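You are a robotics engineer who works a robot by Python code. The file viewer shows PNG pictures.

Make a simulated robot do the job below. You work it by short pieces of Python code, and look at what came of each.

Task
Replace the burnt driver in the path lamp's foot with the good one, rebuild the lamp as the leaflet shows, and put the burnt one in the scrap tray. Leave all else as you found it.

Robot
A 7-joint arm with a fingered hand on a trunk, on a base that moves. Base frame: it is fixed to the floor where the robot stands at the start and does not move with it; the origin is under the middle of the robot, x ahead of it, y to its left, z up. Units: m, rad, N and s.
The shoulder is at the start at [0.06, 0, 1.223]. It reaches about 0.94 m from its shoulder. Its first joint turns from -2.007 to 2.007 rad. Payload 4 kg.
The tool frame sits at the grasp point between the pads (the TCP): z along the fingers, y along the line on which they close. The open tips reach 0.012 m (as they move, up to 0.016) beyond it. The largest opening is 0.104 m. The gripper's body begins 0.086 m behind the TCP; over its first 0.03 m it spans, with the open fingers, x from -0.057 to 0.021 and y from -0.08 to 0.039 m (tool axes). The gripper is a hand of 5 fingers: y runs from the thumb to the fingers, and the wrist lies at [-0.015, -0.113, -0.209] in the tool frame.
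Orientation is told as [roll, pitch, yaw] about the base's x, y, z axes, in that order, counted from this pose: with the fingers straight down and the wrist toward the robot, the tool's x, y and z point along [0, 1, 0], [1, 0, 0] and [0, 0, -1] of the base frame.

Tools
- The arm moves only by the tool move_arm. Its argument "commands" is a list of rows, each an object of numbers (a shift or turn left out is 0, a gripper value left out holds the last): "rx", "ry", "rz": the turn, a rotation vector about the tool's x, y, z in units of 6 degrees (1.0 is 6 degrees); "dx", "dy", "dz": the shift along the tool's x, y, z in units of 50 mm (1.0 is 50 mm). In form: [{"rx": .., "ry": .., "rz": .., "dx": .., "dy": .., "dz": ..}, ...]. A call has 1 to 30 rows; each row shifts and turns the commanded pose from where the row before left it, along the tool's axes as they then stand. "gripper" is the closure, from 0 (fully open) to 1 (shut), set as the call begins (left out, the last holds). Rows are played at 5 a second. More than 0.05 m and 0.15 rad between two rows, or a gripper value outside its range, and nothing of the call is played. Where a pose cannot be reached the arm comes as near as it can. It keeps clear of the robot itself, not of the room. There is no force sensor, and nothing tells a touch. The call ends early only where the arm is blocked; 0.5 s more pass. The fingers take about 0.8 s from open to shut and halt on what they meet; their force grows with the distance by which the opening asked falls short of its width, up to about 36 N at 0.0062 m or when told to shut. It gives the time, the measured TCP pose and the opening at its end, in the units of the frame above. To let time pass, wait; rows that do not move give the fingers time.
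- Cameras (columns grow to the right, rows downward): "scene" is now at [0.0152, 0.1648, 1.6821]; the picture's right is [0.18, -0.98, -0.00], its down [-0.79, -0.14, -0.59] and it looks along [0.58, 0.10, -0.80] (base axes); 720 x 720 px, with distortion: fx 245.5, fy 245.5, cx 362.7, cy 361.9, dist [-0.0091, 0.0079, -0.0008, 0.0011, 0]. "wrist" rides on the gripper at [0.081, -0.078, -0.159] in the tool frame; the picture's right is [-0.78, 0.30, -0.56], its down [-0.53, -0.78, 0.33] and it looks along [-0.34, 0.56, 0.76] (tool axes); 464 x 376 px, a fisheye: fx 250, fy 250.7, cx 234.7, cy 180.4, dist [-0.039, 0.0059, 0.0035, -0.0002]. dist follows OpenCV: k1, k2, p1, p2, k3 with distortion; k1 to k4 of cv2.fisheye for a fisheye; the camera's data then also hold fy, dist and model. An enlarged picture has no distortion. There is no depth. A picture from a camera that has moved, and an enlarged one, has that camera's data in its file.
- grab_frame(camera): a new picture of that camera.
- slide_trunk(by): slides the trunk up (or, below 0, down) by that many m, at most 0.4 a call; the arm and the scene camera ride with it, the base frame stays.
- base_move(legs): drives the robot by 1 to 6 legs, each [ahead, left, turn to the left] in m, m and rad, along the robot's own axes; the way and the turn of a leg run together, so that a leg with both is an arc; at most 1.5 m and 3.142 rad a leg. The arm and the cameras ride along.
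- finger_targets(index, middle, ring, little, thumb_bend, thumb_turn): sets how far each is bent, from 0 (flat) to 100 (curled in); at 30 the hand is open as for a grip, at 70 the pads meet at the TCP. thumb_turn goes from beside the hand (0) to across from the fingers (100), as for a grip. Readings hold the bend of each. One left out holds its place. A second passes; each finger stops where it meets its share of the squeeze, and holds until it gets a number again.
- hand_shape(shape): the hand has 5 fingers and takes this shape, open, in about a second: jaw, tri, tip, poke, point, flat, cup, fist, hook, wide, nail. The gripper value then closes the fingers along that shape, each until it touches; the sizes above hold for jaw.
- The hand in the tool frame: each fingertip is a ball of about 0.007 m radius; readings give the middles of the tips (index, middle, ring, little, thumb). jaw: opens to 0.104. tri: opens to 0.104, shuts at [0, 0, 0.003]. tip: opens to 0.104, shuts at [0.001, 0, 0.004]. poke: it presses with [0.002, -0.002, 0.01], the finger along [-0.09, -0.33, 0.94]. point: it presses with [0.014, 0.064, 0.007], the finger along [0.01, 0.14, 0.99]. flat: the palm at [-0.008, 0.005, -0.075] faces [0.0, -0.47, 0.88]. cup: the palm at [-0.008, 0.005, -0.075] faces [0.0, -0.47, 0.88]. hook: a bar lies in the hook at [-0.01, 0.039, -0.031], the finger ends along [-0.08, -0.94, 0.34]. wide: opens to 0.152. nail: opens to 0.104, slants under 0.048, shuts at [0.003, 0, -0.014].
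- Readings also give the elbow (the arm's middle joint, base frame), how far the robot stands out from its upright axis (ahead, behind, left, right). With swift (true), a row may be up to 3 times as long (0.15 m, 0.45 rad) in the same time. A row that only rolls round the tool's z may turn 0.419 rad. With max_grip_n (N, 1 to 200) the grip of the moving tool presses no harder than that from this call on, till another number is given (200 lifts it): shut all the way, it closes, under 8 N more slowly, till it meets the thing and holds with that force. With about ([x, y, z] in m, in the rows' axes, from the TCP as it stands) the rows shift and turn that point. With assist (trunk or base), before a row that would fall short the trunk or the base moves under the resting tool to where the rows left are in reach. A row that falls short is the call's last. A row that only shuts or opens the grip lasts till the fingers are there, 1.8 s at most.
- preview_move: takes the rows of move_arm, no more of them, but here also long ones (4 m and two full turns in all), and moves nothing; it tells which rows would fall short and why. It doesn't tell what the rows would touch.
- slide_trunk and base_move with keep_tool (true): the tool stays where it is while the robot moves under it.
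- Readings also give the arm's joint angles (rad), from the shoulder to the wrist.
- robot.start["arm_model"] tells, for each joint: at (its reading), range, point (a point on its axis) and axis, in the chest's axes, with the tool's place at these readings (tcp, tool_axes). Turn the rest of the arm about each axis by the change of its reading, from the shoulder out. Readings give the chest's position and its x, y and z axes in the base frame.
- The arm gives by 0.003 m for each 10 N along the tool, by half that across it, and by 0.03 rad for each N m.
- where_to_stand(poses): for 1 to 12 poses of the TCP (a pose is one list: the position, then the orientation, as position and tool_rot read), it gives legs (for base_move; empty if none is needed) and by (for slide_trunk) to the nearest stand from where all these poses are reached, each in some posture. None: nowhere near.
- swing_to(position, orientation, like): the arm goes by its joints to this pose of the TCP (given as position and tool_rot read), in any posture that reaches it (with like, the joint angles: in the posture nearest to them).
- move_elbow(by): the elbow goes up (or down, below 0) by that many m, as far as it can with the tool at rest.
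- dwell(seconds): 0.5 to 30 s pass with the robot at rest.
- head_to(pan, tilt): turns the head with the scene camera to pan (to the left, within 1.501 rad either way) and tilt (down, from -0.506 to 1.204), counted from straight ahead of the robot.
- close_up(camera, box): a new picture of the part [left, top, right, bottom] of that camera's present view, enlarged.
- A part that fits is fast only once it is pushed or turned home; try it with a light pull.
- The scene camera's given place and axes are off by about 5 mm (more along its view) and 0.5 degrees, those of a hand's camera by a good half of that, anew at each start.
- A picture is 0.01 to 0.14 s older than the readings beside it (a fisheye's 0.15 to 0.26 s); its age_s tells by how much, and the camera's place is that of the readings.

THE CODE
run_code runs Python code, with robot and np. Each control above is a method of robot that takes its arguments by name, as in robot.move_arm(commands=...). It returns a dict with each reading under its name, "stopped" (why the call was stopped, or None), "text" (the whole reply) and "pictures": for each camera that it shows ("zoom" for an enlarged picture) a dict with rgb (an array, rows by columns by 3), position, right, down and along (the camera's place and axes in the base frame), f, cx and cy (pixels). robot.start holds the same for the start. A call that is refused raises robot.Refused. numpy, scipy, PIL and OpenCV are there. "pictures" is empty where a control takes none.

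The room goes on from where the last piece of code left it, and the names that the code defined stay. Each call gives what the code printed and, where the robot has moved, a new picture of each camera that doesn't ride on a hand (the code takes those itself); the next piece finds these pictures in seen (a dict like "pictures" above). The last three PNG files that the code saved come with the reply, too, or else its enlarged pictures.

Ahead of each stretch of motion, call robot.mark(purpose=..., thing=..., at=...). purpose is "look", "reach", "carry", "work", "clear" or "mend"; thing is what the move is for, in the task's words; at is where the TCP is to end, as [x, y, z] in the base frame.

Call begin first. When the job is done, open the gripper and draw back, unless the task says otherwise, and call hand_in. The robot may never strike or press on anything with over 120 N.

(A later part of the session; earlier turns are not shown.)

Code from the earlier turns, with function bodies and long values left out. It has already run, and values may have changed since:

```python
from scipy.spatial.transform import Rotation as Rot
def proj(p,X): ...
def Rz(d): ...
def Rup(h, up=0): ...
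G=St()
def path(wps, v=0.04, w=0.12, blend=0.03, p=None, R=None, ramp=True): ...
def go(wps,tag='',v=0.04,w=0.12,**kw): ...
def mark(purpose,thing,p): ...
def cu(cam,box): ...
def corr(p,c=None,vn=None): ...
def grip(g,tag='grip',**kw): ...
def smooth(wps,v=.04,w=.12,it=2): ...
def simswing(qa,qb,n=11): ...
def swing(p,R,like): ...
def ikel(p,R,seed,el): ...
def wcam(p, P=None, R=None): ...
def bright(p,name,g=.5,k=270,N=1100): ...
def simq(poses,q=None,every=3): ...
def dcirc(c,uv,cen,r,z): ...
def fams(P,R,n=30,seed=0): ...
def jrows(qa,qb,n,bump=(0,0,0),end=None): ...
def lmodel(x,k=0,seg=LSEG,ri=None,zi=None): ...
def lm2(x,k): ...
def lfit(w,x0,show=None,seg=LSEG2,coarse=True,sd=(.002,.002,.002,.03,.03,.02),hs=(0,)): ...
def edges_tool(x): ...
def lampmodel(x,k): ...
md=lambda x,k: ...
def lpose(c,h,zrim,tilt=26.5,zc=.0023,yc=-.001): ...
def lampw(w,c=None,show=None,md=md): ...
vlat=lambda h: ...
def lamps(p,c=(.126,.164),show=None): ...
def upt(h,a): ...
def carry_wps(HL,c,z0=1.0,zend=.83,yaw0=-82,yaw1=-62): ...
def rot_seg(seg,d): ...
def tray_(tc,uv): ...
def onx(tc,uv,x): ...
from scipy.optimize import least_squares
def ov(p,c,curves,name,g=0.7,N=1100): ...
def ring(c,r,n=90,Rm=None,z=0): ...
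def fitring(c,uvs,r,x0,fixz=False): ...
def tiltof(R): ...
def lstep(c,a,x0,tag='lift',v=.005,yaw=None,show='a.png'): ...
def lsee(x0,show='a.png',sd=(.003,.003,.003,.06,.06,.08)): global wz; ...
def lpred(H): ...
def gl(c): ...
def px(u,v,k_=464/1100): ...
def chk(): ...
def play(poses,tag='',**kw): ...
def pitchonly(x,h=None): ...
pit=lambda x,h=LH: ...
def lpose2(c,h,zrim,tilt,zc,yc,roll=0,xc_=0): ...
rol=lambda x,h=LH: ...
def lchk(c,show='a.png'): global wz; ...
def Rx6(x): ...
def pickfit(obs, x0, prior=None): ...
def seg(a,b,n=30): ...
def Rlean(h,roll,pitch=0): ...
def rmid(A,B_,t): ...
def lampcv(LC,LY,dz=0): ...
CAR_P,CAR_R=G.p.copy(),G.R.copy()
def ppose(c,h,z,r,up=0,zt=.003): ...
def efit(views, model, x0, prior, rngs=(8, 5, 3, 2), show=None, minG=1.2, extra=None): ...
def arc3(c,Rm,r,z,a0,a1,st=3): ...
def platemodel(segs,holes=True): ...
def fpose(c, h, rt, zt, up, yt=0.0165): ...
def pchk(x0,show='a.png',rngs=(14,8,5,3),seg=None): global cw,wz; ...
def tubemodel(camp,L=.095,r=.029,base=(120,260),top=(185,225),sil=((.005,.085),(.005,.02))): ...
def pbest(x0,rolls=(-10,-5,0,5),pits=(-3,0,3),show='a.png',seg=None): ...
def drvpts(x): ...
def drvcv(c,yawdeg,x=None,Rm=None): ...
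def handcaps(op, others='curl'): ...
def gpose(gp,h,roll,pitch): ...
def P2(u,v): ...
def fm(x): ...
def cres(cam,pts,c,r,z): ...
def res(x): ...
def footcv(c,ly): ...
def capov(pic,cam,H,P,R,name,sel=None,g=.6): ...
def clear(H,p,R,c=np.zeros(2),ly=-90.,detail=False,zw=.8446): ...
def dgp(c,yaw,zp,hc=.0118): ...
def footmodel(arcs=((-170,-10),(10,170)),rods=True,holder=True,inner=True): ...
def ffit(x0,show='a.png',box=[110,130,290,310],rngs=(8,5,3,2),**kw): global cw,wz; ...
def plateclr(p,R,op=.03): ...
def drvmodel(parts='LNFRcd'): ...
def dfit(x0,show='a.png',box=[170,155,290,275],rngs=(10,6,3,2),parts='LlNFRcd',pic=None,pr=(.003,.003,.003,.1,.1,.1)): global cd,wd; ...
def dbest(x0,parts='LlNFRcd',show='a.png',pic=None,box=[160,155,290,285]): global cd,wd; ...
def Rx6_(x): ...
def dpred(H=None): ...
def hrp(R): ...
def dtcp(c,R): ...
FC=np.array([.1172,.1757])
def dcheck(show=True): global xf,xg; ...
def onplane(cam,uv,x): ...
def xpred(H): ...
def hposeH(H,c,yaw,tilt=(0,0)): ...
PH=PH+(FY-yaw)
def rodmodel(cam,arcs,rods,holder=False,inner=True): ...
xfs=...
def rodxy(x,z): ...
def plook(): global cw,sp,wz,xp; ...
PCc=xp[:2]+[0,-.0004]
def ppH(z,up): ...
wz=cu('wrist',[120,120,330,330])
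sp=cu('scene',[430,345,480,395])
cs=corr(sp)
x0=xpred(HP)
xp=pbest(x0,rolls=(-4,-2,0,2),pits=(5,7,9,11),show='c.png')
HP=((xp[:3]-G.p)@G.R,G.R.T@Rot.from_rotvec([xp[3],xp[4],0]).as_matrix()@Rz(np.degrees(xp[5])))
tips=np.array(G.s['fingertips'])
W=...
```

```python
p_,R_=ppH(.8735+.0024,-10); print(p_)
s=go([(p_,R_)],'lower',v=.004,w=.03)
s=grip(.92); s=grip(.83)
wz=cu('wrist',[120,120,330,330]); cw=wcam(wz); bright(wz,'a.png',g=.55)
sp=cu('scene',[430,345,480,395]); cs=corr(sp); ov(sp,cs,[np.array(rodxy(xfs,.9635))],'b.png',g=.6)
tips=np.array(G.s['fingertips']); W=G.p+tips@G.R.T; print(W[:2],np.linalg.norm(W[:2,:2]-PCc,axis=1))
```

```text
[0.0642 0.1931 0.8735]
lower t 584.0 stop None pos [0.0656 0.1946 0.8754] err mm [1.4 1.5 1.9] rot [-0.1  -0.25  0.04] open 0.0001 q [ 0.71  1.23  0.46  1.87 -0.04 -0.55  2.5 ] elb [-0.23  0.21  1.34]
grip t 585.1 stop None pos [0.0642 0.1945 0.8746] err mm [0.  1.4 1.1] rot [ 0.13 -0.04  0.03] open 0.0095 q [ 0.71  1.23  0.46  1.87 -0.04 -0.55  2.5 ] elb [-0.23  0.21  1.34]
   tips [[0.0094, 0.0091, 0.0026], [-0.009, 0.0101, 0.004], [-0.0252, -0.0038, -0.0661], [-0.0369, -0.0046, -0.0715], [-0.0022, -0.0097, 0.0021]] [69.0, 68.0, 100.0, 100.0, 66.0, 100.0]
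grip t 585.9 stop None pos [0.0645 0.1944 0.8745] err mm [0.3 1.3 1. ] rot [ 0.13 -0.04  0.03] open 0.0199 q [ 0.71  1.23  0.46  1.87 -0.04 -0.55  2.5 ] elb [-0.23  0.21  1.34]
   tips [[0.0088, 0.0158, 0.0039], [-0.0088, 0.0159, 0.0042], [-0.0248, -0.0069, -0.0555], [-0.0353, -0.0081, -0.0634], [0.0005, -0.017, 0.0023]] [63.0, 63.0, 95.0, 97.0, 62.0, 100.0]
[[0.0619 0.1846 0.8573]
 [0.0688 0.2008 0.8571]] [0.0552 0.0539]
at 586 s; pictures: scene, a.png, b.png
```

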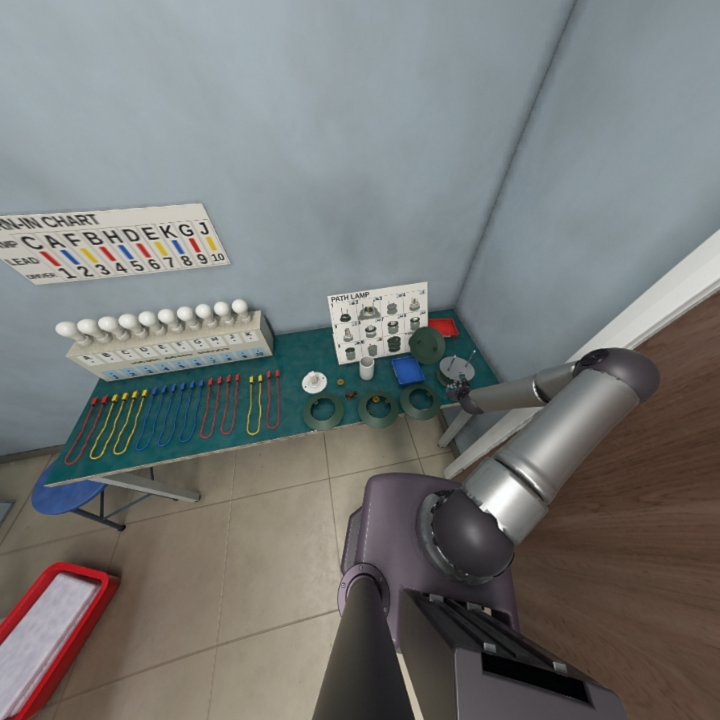

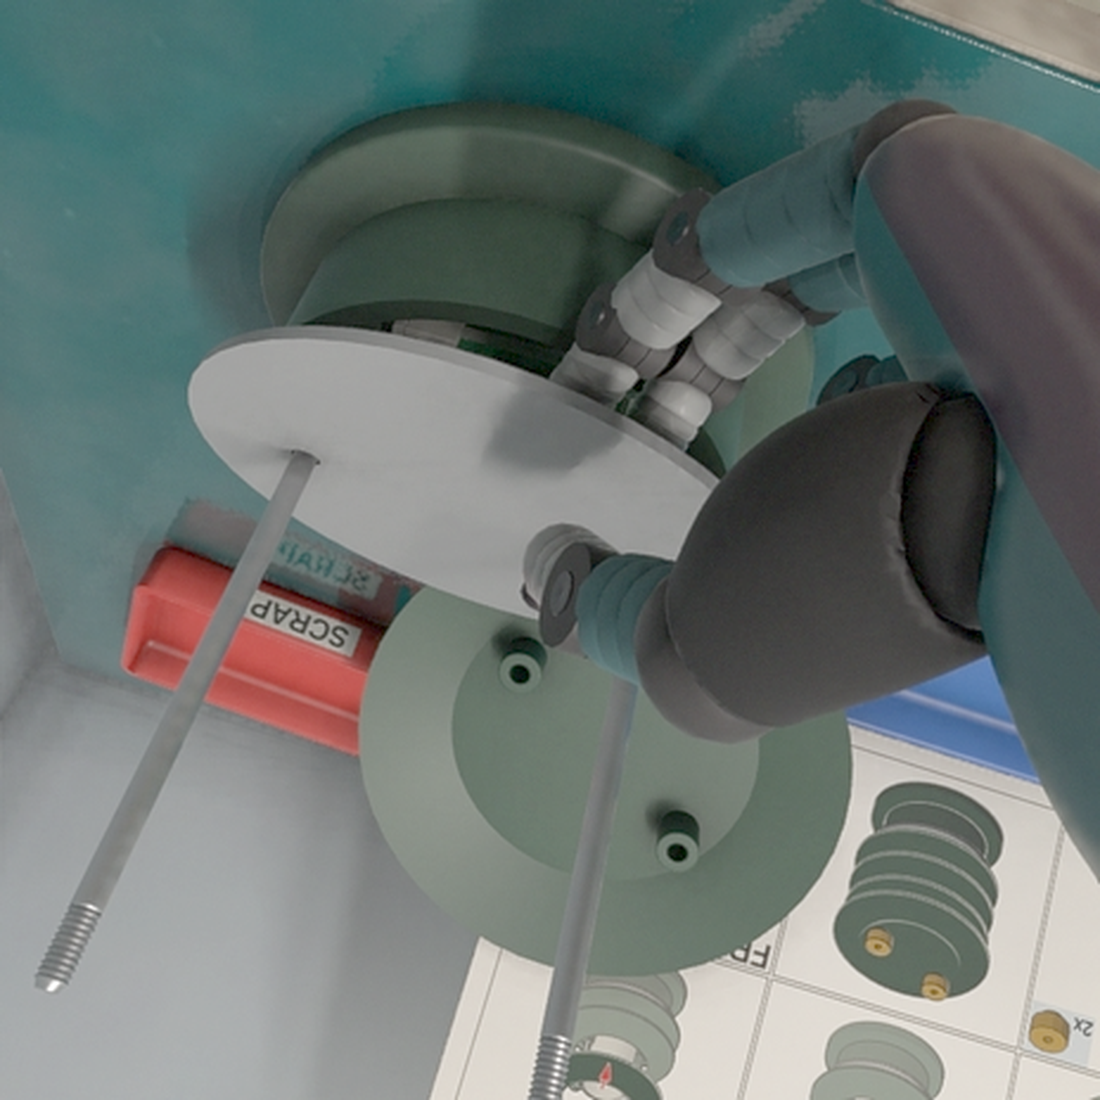

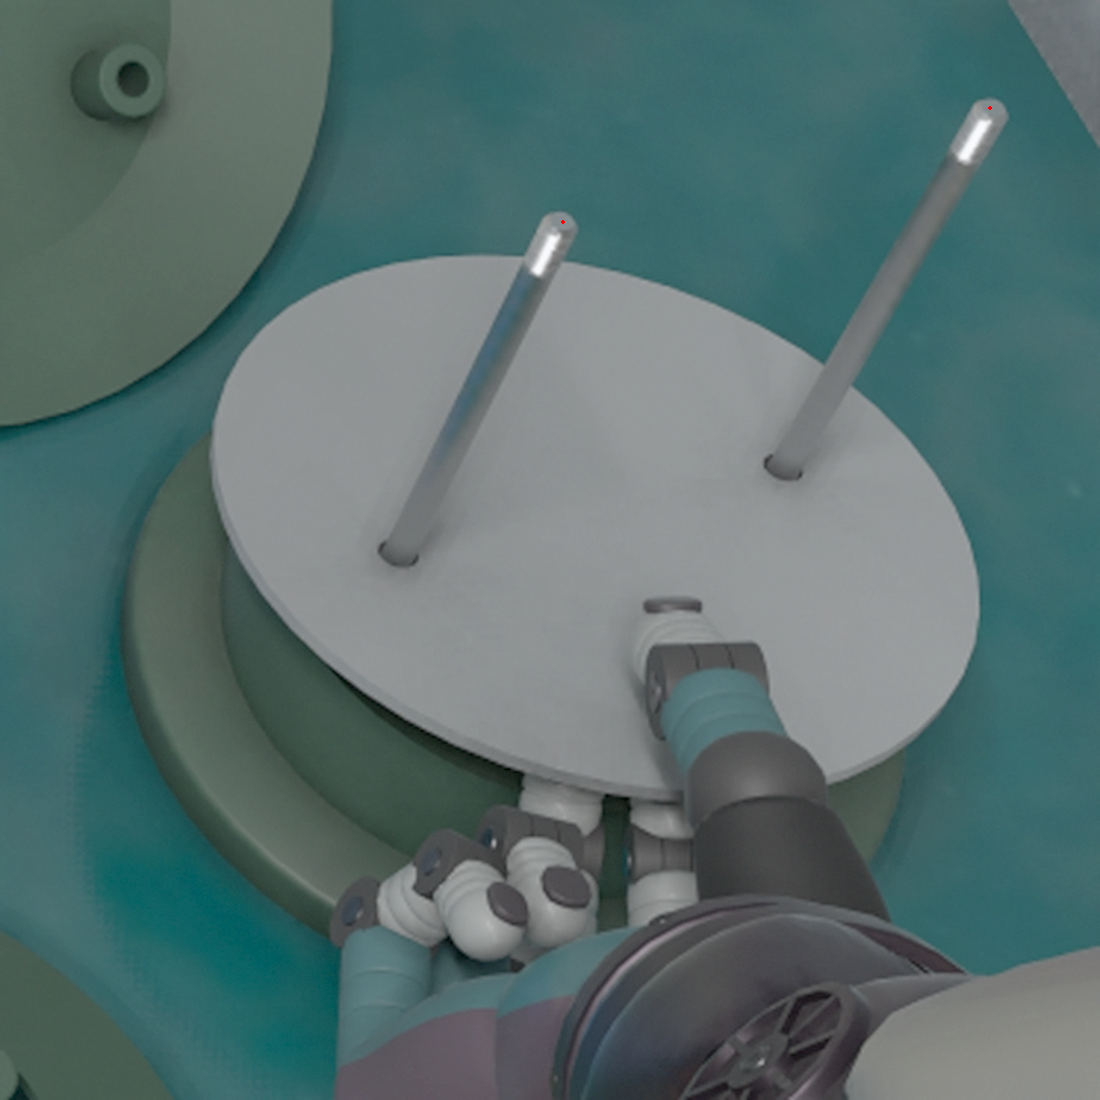

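```python
lat=np.array([np.sin(np.radians(PH)),-np.cos(np.radians(PH))])
cc=PCc+lat*((G.p[:2]-PCc)@lat); cc=cc+(np.array([.1156,.1758])-PCc)
F=lambda r,z:fpose(cc,PH,r,z,-10)
s=go([(*F(.0615,.8555),.003),(*F(.0655,.850),.003),(*F(.0660,.836),.004)],'settle')
wz=cu('wrist',[120,120,330,330]); bright(wz,'a.png',g=.55)
sp=cu('scene',[430,345,480,395]); cs=corr(sp); ov(sp,cs,[np.array(rodxy(xfs,.9635)),ring([*xfs[:2],.8496],.07)],'b.png',g=.6)
```

```text
settle t 588.4 stop None pos [0.0523 0.1973 0.8526] err mm [-0.1 -0.7 -0.3] rot [ 0.04 -0.13 -0.08] open 0.0201 q [ 0.74  1.3   0.45  1.87 -0.09 -0.6   2.49] elb [-0.24  0.21  1.32]
at 588 s; pictures: scene, a.png, b.png
```

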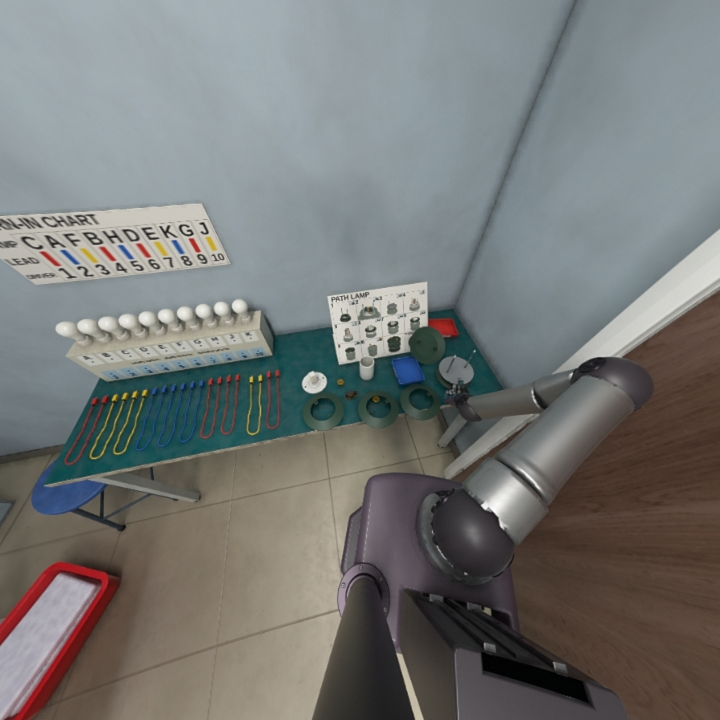

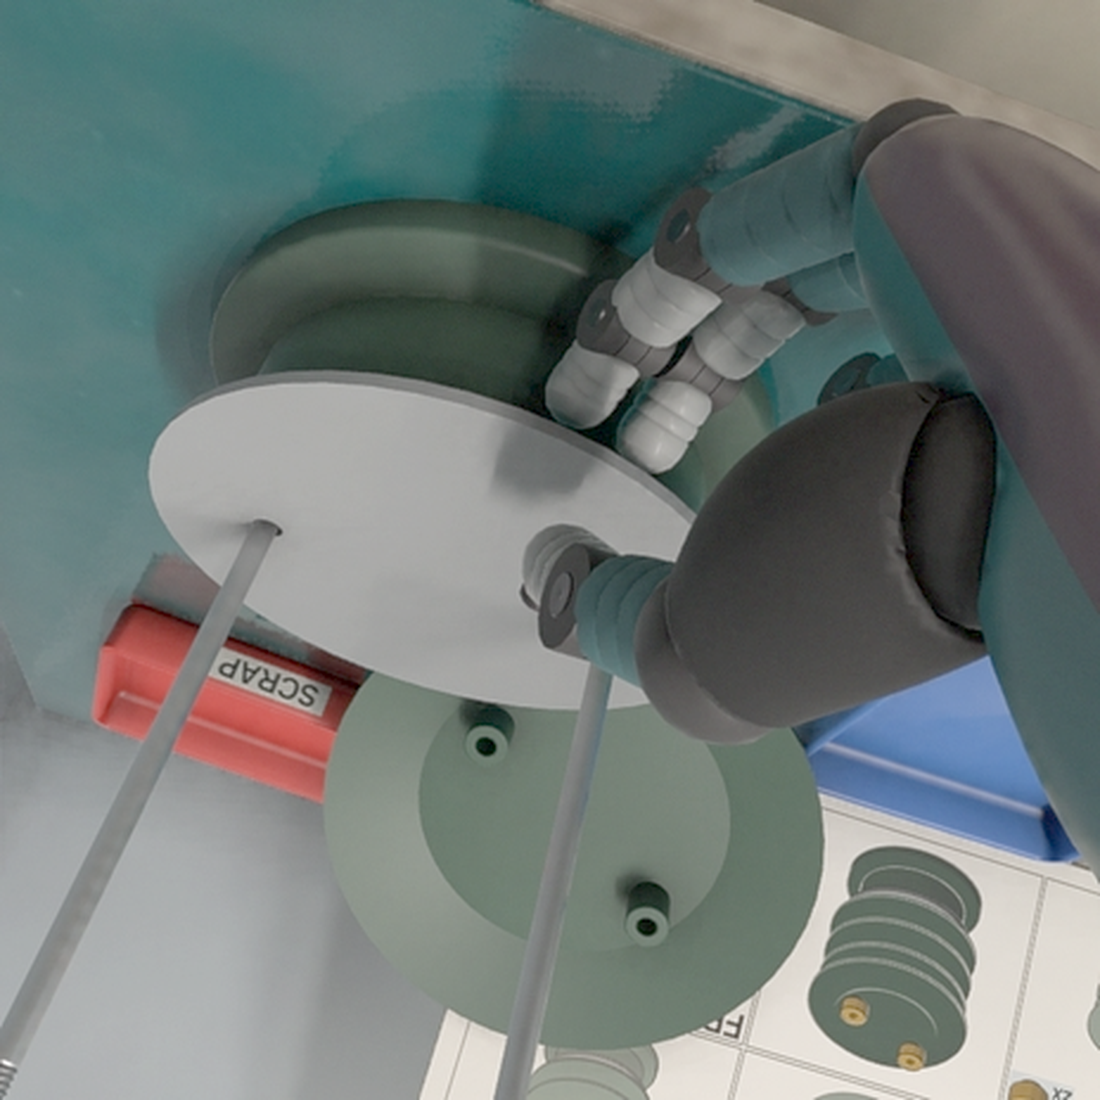

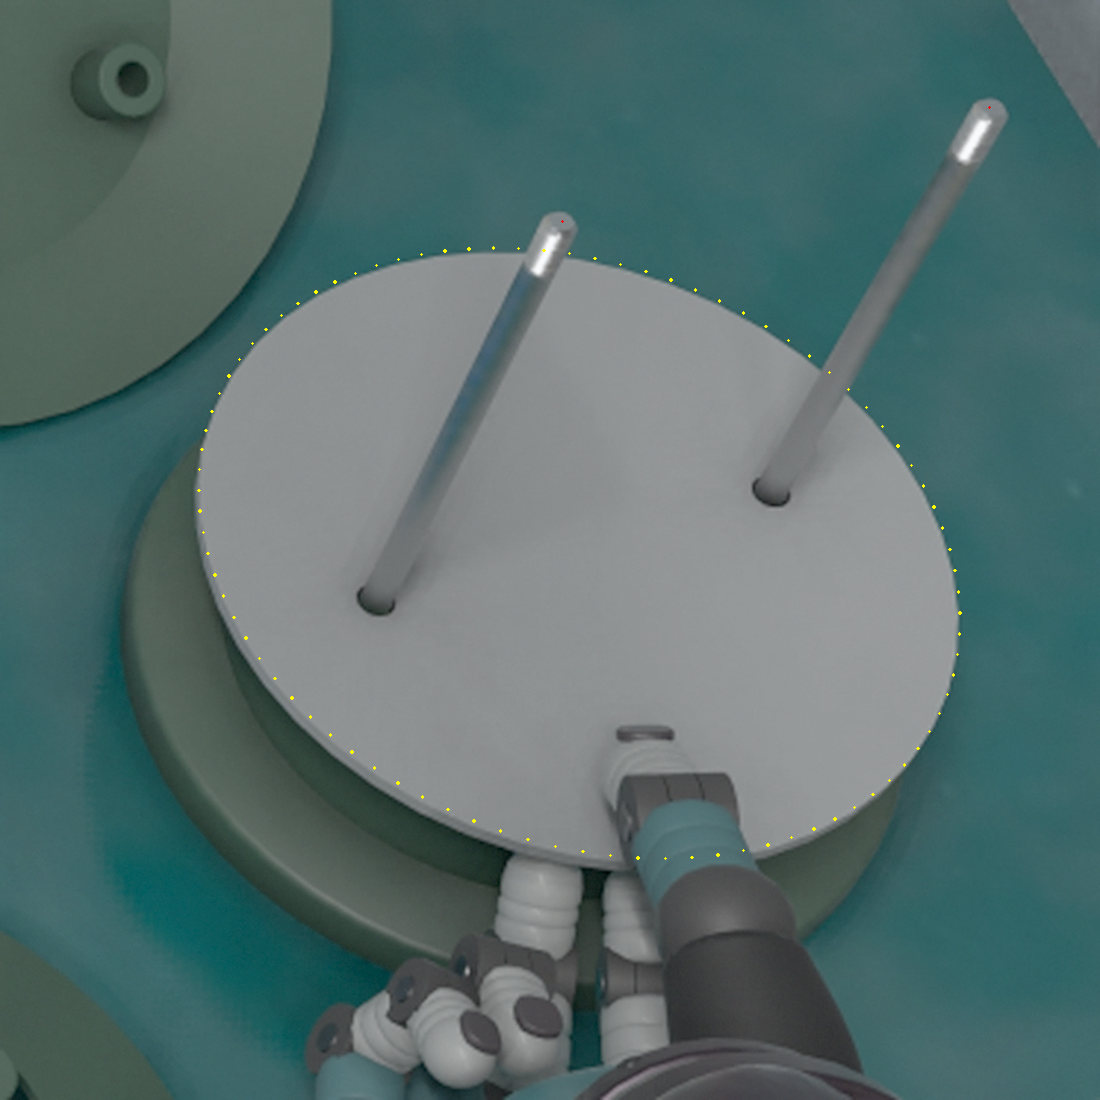

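```python
ps=smooth([(*F(.085,.836),.008),(F(.10,.87)[0],G.R,.03),(np.array([.03,.26,.97]),Rup(-18,-6)),(np.array([.05,.38,1.04]),Rup(-10,-4))],v=.045,it=1)
print(np.round([p for p,_ in ps],3)); qa=simq(ps,every=5)
CA_P=CAR_P+[-.005,0,.13]
for el in([-.12,.6,1.45],[-.12,.7,1.42]):
    qb,e,el_=ikel(CA_P,CAR_R,[-0.6,0.9,0.1,1.6,-0.5,-0.4,0.],np.array(el)); print(np.round(qb,2),e,el_)
    qb2,e,el_=ikel(CA_P,CAR_R,[-0.6,0.9,0.1,1.6,0.5,0.4,-1.],np.array(el)); print(np.round(qb2,2),e,el_)
simswing(qa,qb)
```

```text
[[0.048 0.2   0.853]
 [0.041 0.202 0.854]
 [0.033 0.206 0.862]
 [0.026 0.214 0.885]
 [0.025 0.23  0.919]
 [0.029 0.255 0.954]
 [0.034 0.286 0.983]
 [0.041 0.323 1.007]
 [0.046 0.356 1.026]
 [0.05  0.38  1.04 ]]
0 [0.048 0.2   0.853] [ 0.74  1.29  0.45  1.88 -0.09 -0.6   2.49] 0.0 elb [-0.24  0.2   1.32] wr [-0.12  0.28  1.  ]
5 [0.029 0.255 0.954] [ 0.78  1.02  0.54  2.19 -0.05 -0.67  2.5 ] 0.0 elb [-0.27  0.23  1.41] wr [-0.15  0.33  1.09]
9 [0.05 0.38 1.04] [ 0.58  0.75  0.7   2.38  0.2  -0.7   2.5 ] 0.0 elb [-0.25  0.31  1.48] wr [-0.14  0.43  1.17]
[-0.75  0.98  0.27  1.34 -1.39  0.6   1.1 ] 1.4625038342995321e-05 [-0.1151  0.6115  1.4176]
[-0.75  0.98  0.27  1.34 -1.39  0.6   1.1 ] 1.4625155400650567e-05 [-0.1151  0.6115  1.4176]
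[-1.02  0.97 -0.16  1.34 -0.94  0.4   0.91] 9.242812003449288e-06 [-0.1552  0.6786  1.4214]
[-1.02  0.97 -0.16  1.34 -0.94  0.4   0.91] 9.242781856687673e-06 [-0.1552  0.6786  1.4214]
0.0 tcp [0.05 0.38 1.04] minY 0.307 minZ 0.995 maxX 0.063 wrist [-0.09  0.42  1.12] elb [-0.25  0.31  1.48]
0.1 tcp [0.091 0.43  1.03 ] minY 0.324 minZ 0.984 maxX 0.105 wrist [-0.06  0.44  1.11] elb [-0.22  0.33  1.47]
0.2 tcp [0.12  0.482 1.016] minY 0.36 minZ 0.968 maxX 0.131 wrist [-0.02  0.46  1.1 ] elb [-0.19  0.36  1.47]
0.3 tcp [0.139 0.534 1.   ] minY 0.412 minZ 0.956 maxX 0.151 wrist [0.01 0.48 1.09] elb [-0.16  0.39  1.46]
0.4 tcp [0.149 0.58  0.982] minY 0.48 minZ 0.948 maxX 0.165 wrist [0.03 0.51 1.09] elb [-0.14  0.42  1.46]
0.5 tcp [0.153 0.62  0.964] minY 0.526 minZ 0.936 maxX 0.177 wrist [0.06 0.55 1.08] elb [-0.12  0.46  1.45]
0.6 tcp [0.157 0.652 0.949] minY 0.548 minZ 0.925 maxX 0.204 wrist [0.08 0.58 1.08] elb [-0.12  0.51  1.45]
0.7 tcp [0.164 0.678 0.94 ] minY 0.58 minZ 0.921 maxX 0.224 wrist [0.1  0.62 1.09] elb [-0.12  0.55  1.44]
0.8 tcp [0.176 0.703 0.942] minY 0.623 minZ 0.926 maxX 0.236 wrist [0.12 0.67 1.1 ] elb [-0.12  0.59  1.43]
0.9 tcp [0.192 0.73  0.957] minY 0.679 minZ 0.945 maxX 0.245 wrist [0.13 0.72 1.11] elb [-0.13  0.64  1.43]
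1.0 tcp [0.211 0.766 0.989] minY 0.741 minZ 0.978 maxX 0.262 wrist [0.13 0.78 1.14] elb [-0.16  0.68  1.42]
at 588 s; pictures: none, as the robot has not moved
```

```python
CA_P=CAR_P+[-.008,0,.15]
qb,e,el_=ikel(CA_P,CAR_R,[-0.75,0.98,0.27,1.34,-1.39,0.6,1.1],np.array([-.13,.62,1.44])); print(np.round(qb,2),e)
tst=path([(CAR_P,CAR_R),(CAR_P+[0,0,.14],CAR_R),(np.r_[FC,1.05],Rlean(4.7,-22)),(np.r_[FC,.909],Rlean(4.7,-22))],p=CA_P,R=CAR_R); simq(tst,qb,every=5)
mark('clear','grey plate',[.05,.38,1.04])
s=play(ps,'withdraw')
mark('reach','LED carrier',CAR_P)
simswing(np.array(G.s['joint angles']),qb,6)
s=swing(CA_P,CAR_R,qb)
s=robot.hand_shape(shape='tip'); G.s=s
wz=cu('wrist',[120,130,320,330]); cw=wcam(wz); bright(wz,'a.png',g=.6)
sp=cu('scene',[430,345,480,395]); bright(sp,'b.png',g=.6); plate_s=sp
```

```text
[-0.8   0.93  0.19  1.36 -1.27  0.57  1.04] 2.2856447218587903e-06
0 [0.209 0.766 0.989] [-0.82  0.96  0.17  1.35 -1.3   0.55  1.08] 0.0 elb [-0.13  0.63  1.42] wr [0.08 0.79 1.19]
5 [0.216 0.766 0.927] [-0.85  1.1   0.11  1.29 -1.4   0.49  1.22] 0.0 elb [-0.11  0.65  1.38] wr [0.09 0.79 1.13]
10 [0.195 0.642 1.009] [-0.68  0.79  0.07  1.62 -1.44  0.38  1.2 ] 0.0 elb [-0.15  0.58  1.47] wr [0.07 0.67 1.21]
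15 [0.162 0.447 1.026] [-0.3   0.64  0.05  1.84 -1.97  0.18  1.53] 0.0 elb [-0.18  0.49  1.5 ] wr [0.04 0.49 1.23]
20 [0.13  0.252 1.043] [ 0.23  0.65  0.17  1.76 -2.25 -0.01  1.49] 0.0 elb [-0.21  0.38  1.5 ] wr [0.01 0.3  1.24]
25 [0.117 0.176 0.929] [ 0.61  1.04  0.51  1.62 -2.5   0.19  1.39] 0.0 elb [-0.22  0.25  1.4 ] wr [-0.    0.23  1.13]
26 [0.117 0.176 0.909] [ 0.63  1.1   0.54  1.6  -2.54  0.22  1.38] 0.0 elb [-0.22  0.24  1.38] wr [-0.    0.23  1.11]
withdraw t 591.0 stop None pos [0.0509 0.3815 1.0379] err mm [ 0.9  1.5 -2.1] rot [ 0.14  0.09 -0.24] open 0.0201 q [ 0.57  0.75  0.69  2.38  0.2  -0.71  2.5 ] elb [-0.25  0.31  1.48]
0.0 tcp [0.051 0.38  1.039] minY 0.308 minZ 0.995 maxX 0.064 wrist [-0.09  0.42  1.12] elb [-0.25  0.31  1.48]
0.2 tcp [0.123 0.505 1.031] minY 0.373 minZ 0.981 maxX 0.134 wrist [-0.02  0.47  1.11] elb [-0.19  0.35  1.47]
0.4 tcp [0.141 0.616 1.005] minY 0.504 minZ 0.968 maxX 0.159 wrist [0.03 0.53 1.11] elb [-0.15  0.41  1.46]
0.6 tcp [0.141 0.685 0.974] minY 0.563 minZ 0.95 maxX 0.196 wrist [0.08 0.6  1.11] elb [-0.12  0.47  1.45]
0.8 tcp [0.161 0.723 0.965] minY 0.635 minZ 0.948 maxX 0.224 wrist [0.11 0.68 1.12] elb [-0.12  0.55  1.44]
1.0 tcp [0.208 0.766 1.009] minY 0.741 minZ 0.998 maxX 0.259 wrist [0.13 0.78 1.16] elb [-0.13  0.62  1.43]
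swing t 595.0 stop None pos [0.207  0.7653 1.0088] err mm [-0.7 -0.6  0.2] rot [0.09 0.09 0.21] open 0.0202 q [-0.82  0.92  0.17  1.37 -1.25  0.56  1.03] elb [-0.14  0.62  1.43]
at 598 s; pictures: scene, a.png, b.png
```

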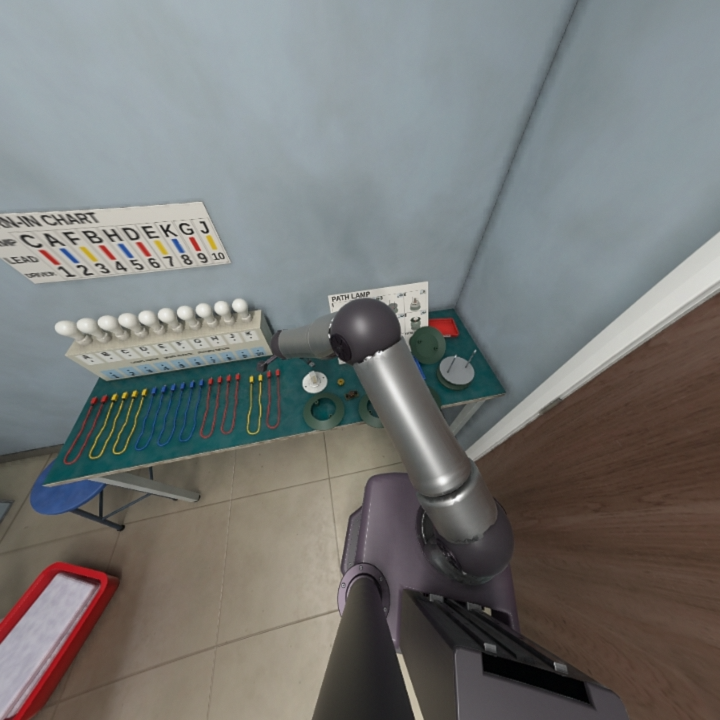

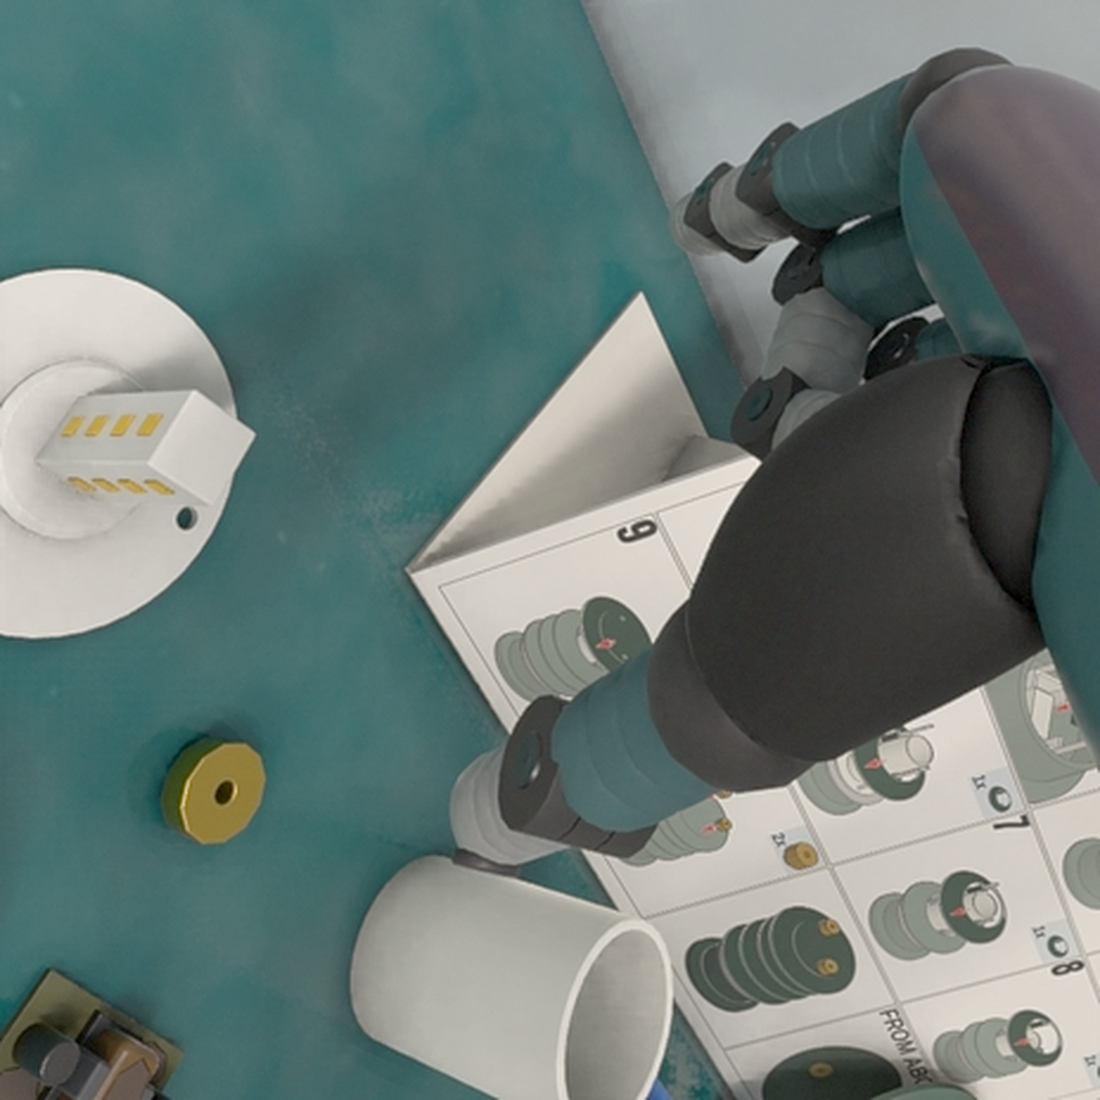

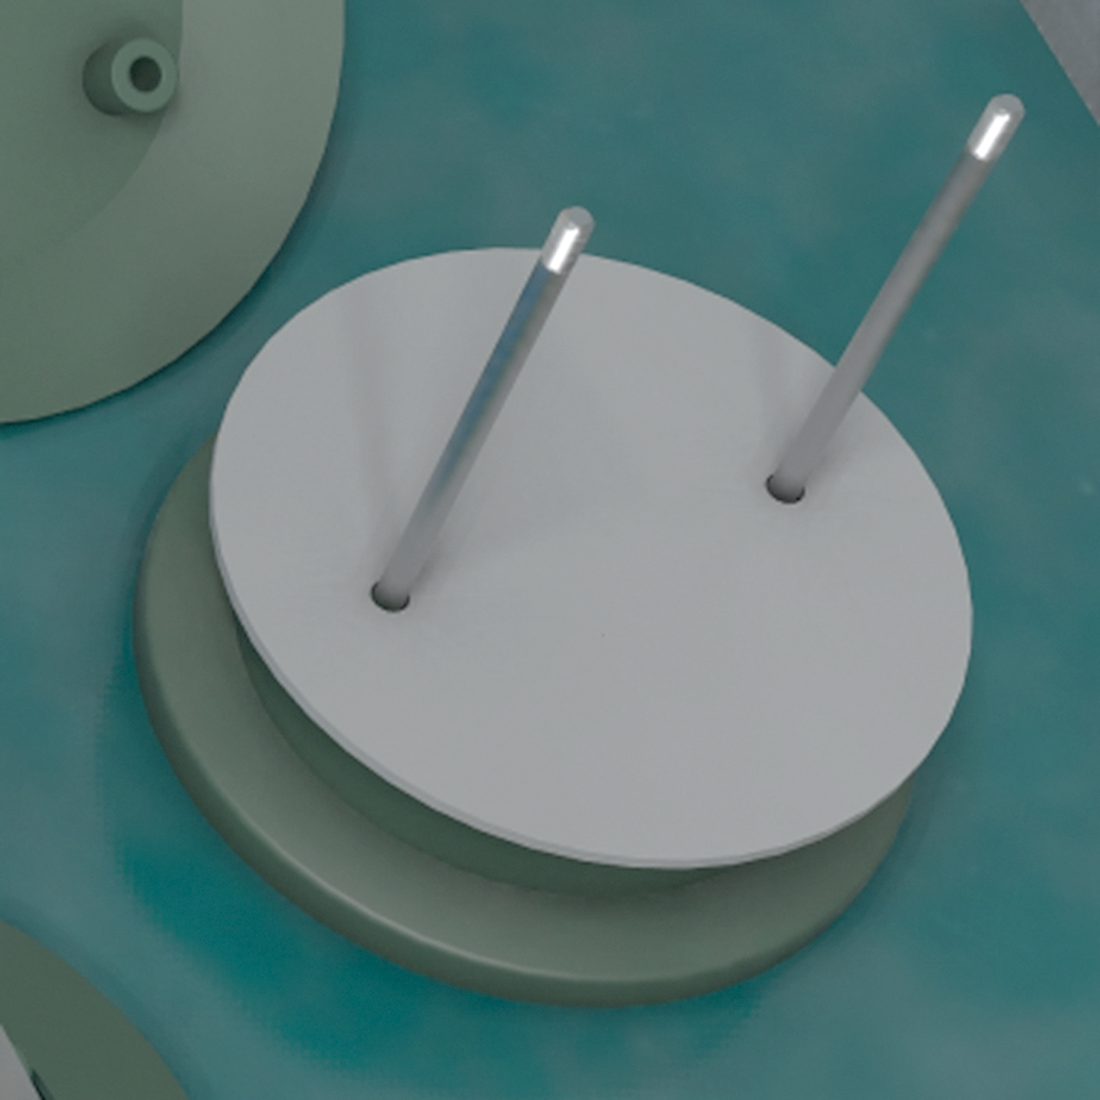

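```python
def carmodel(arcs=((-180,180),),holes=(1,-1),tower=True,spig=None):
    def md(x,i):
        R=Rot.from_rotvec([x[3],x[4],0]).as_matrix()@Rz(np.degrees(x[5])); f=lambda a,b,c:x[:3]+R@np.array([a,b,c]); o=[]
        for a0,a1 in arcs: o.append(np.array([f(.0525*np.cos(a),.0525*np.sin(a),0) for a in np.radians(np.arange(a0,a1,4.))]))
        if spig: o.append(np.array([f(.025*np.cos(a),.025*np.sin(a),.0055) for a in np.radians(np.arange(*spig,8.))]))
        for sg in holes: o.append(ring(f(sg*.042,0,0),.0033,14,R))
        if tower:
            cs_=[f(a*.0108,b*.0108,.065) for a,b in((1,1),(1,-1),(-1,-1),(-1,1),(1,1))]
            o+=[seg(cs_[k]*.9+cs_[k+1]*.1,cs_[k]*.1+cs_[k+1]*.9,8) for k in range(4)]
        return o
    return md
def cfit(x0,box,show='a.png',rngs=(12,6,3,2),pr=(.004,.004,.003,.005,.005,.05),**kw):
    global wz,cw
    wz=cu('wrist',box); cw=wcam(wz)
    x,q_=efit([(wz,cw)],carmodel(**kw),x0,list(pr),rngs=rngs,show=[show])
    print('  carrier',np.round(x[:3],4),'yaw %.1f'%np.degrees(x[5]),'tilt',np.round(np.degrees(x[3:5]),1),q_,'in tool',np.round((x[:3]-G.p)@G.R*1e3,1)); return x
print(CAR_P)
xc=cfit(np.r_[.215,.765,.806,0,0,np.radians(-70)],[70,160,180,270],arcs=((-60,60),(60,200),(200,300)))
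```

```text
[0.2157 0.766  0.8586]
  carrier [0.213  0.7637 0.8025] yaw -70.6 tilt [-0.  -0.2] (145, 0.28) in tool [ 73.5   4.2 192.5]
at 600 s; pictures: a.png
```

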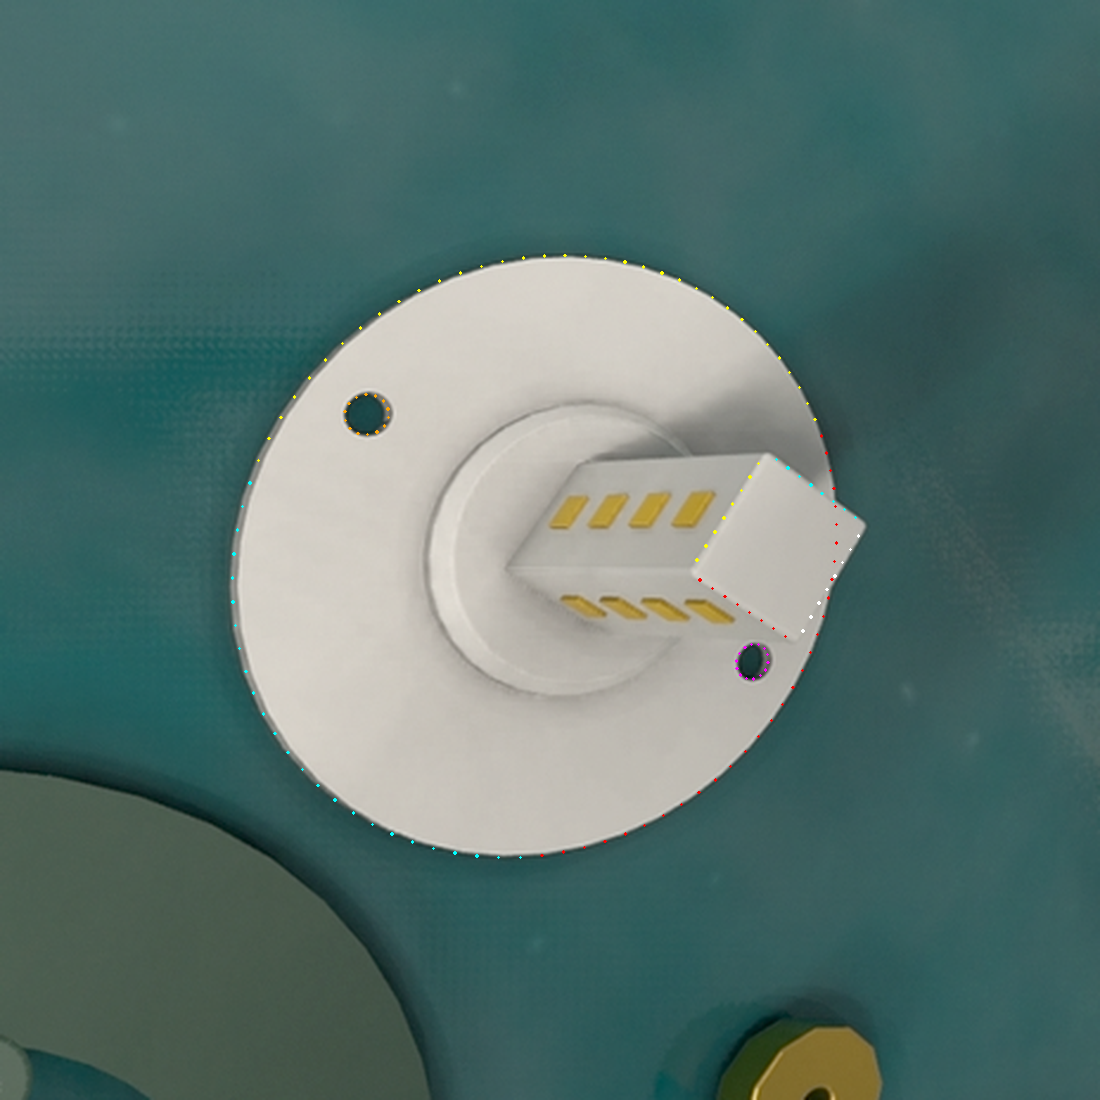

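```python
CR=Rlean(19.4,-22); CP=CAR_P+[-.001,-.001,0]
s=go([(CP+[0,0,.04],CR,.04),(CP,CR,.012)],'down',gripper=.6,max_grip_n=12)
xc=cfit(np.r_[.214,.765,.805,0,0,xc[5]],[110,130,280,300],arcs=((100,260),),holes=(-1,),tower=False,spig=(120,240),pr=(.004,.004,.003,.005,.005,.01))
ov(wz,cw,carmodel(spig=(0,360))(xc,0),'b.png',g=.6)
print(s['fingertips'], 'tips mid',G.p+G.R@[0,0,.004])
```

```text
down t 604.0 stop None pos [0.2139 0.7651 0.8595] err mm [-0.8  0.2  0.9] rot [0.07 0.15 0.07] open 0.0418 q [-0.91  1.24  0.01  1.23 -1.49  0.43  1.39] elb [-0.1   0.67  1.33]
  carrier [0.216  0.7632 0.7938] yaw -69.9 tilt [ 1.6 -3.2] (68, 0.39) in tool [22.3  0.7 60.9]
[[0.0001, 0.0284, 0.0047], [-0.0082, -0.0036, -0.0474], [-0.0249, -0.0069, -0.0546], [-0.0354, -0.0081, -0.0621], [-0.0004, -0.0284, 0.0034]] tips mid [0.2152 0.7635 0.8549]
at 604 s; pictures: scene, a.png, b.png
```

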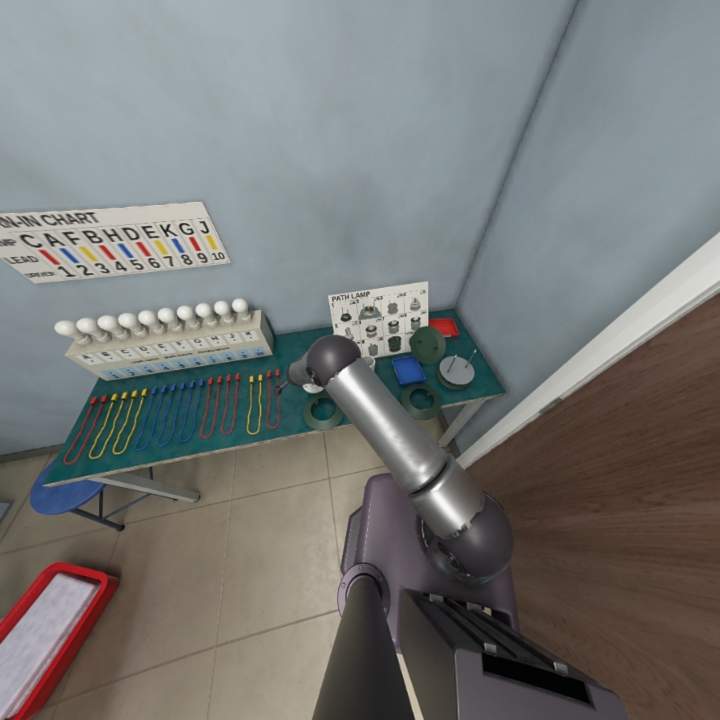

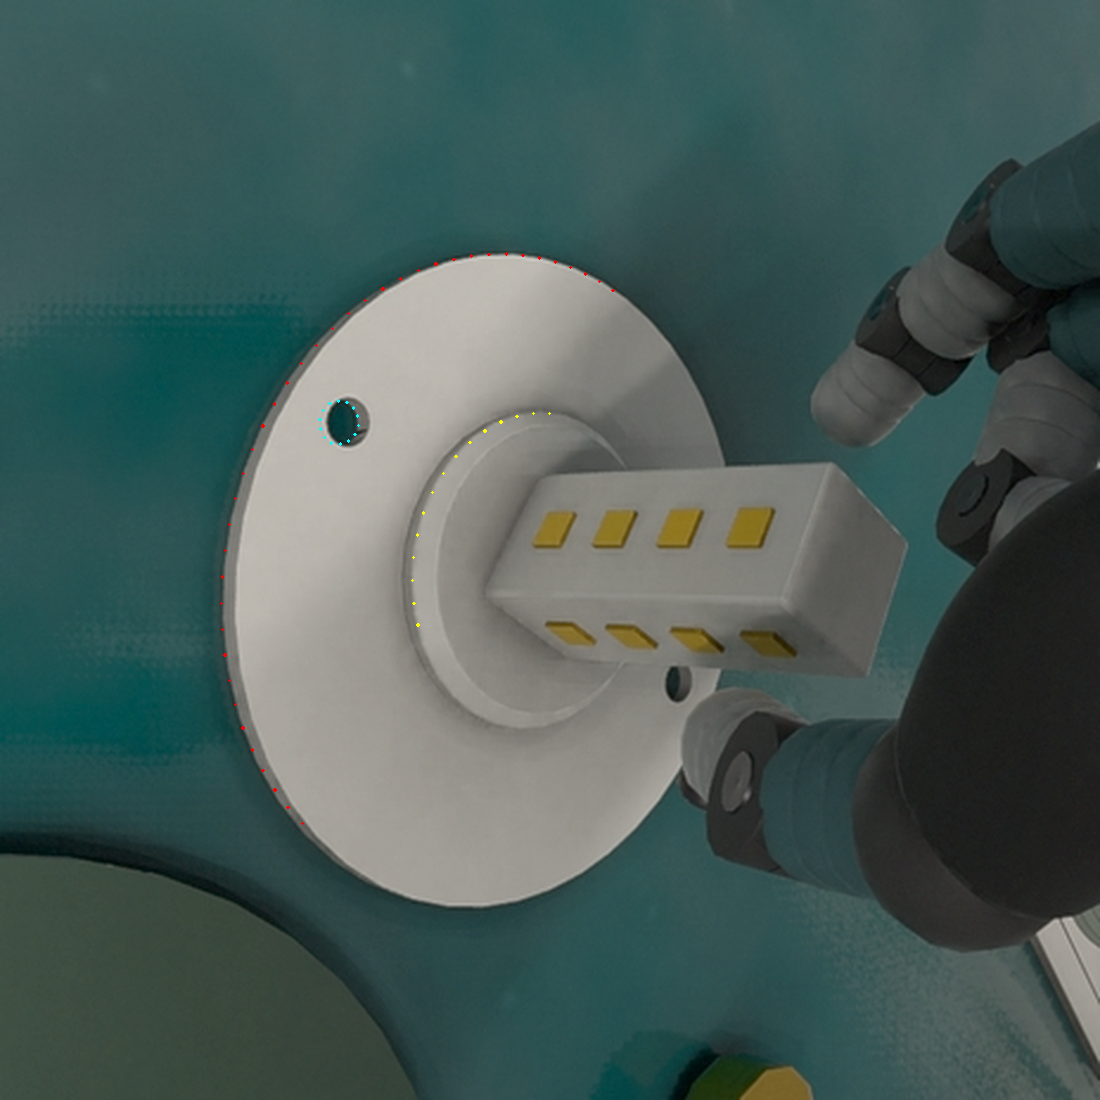

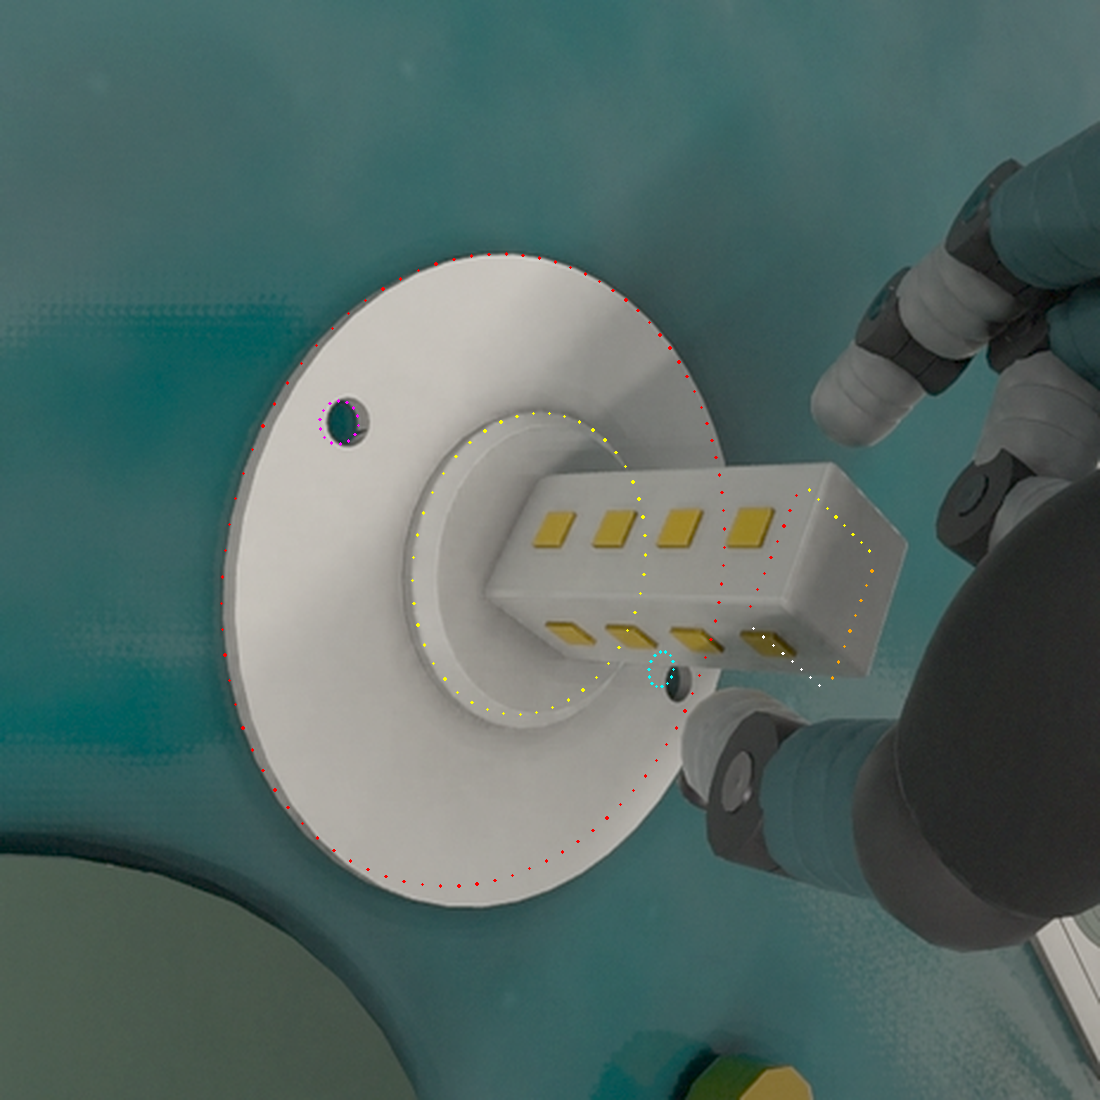

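```python
def carmodel(arcs=((-180,180),),holes=(1,-1),tower=True,spig=None,low=None):
    def md(x,i):
        R=Rot.from_rotvec([x[3],x[4],0]).as_matrix()@Rz(np.degrees(x[5])); f=lambda a,b,c:x[:3]+R@np.array([a,b,c]); o=[]
        for a0,a1 in arcs: o.append(np.array([f(CRr*np.cos(a),CRr*np.sin(a),0) for a in np.radians(np.arange(a0,a1,4.))]))
        if low: o.append(np.array([f(CRr*np.cos(a),CRr*np.sin(a),-.003) for a in np.radians(np.arange(*low,4.))]))
        for sg in holes: o.append(ring(f(sg*.042,0,0),.0036,14,R))
        if tower:
            cs_=[f(a*CTw,b*CTw,CTh) for a,b in((1,1),(1,-1),(-1,-1),(-1,1),(1,1))]
            o+=[seg(cs_[k]*.9+cs_[k+1]*.1,cs_[k]*.1+cs_[k+1]*.9,8) for k in range(4)]
        return o
    return md
def res(y):
    x=np.r_[y[:3],0,0,y[3]]; R=Rz(np.degrees(y[3])); f=lambda a,b,c:x[:3]+R@np.array([a,b,c]); r_,tw,th=y[4:]
    W=[((833,463),f(-tw,tw,th)),((907,544),f(tw,tw,th)),((866,677),f(tw,-tw,th)),((786,600),f(-tw,-tw,th)),((349,421),f(-.042,0,0)),((678,683),f(.042,0,0)),((486,593),f(-tw,-tw,.0055))]
    r=[proj(cw,X)-px(*u) for u,X in W]
    r.append(cres(cw,[px(*p) for p in[(510,254),(640,310),(722,450),(660,790),(560,882),(460,906),(340,858),(255,720),(236,600),(275,420),(400,281)]],y[:2],r_,y[2]))
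    return np.concatenate(r)
o=least_squares(res,[.214,.765,.805,-1.23,.0525,.0108,.065],x_scale=.01); print(np.round(o.x,4),np.degrees(o.x[3]),np.abs(o.fun).max())
CRr,CTw,CTh=o.x[4:]; xc=np.r_[o.x[:3],0,0,o.x[3]]
CK=dict(arcs=((70,330),),low=(170,260))
x,q_=efit([(wz,cw)],carmodel(**CK),xc,[.002,.002,.002,.01,.01,.02],rngs=(3,2),show=['a.png']); print(np.round(x,4),q_)
```

```text
[ 0.2122  0.7649  0.802  -1.2365  0.0519  0.0105  0.0646] -70.84641449024043 2.1513275944008114
[ 0.2118  0.7653  0.8026  0.0031 -0.0005 -1.2313] (147, 0.15)
at 604 s; pictures: a.png
```

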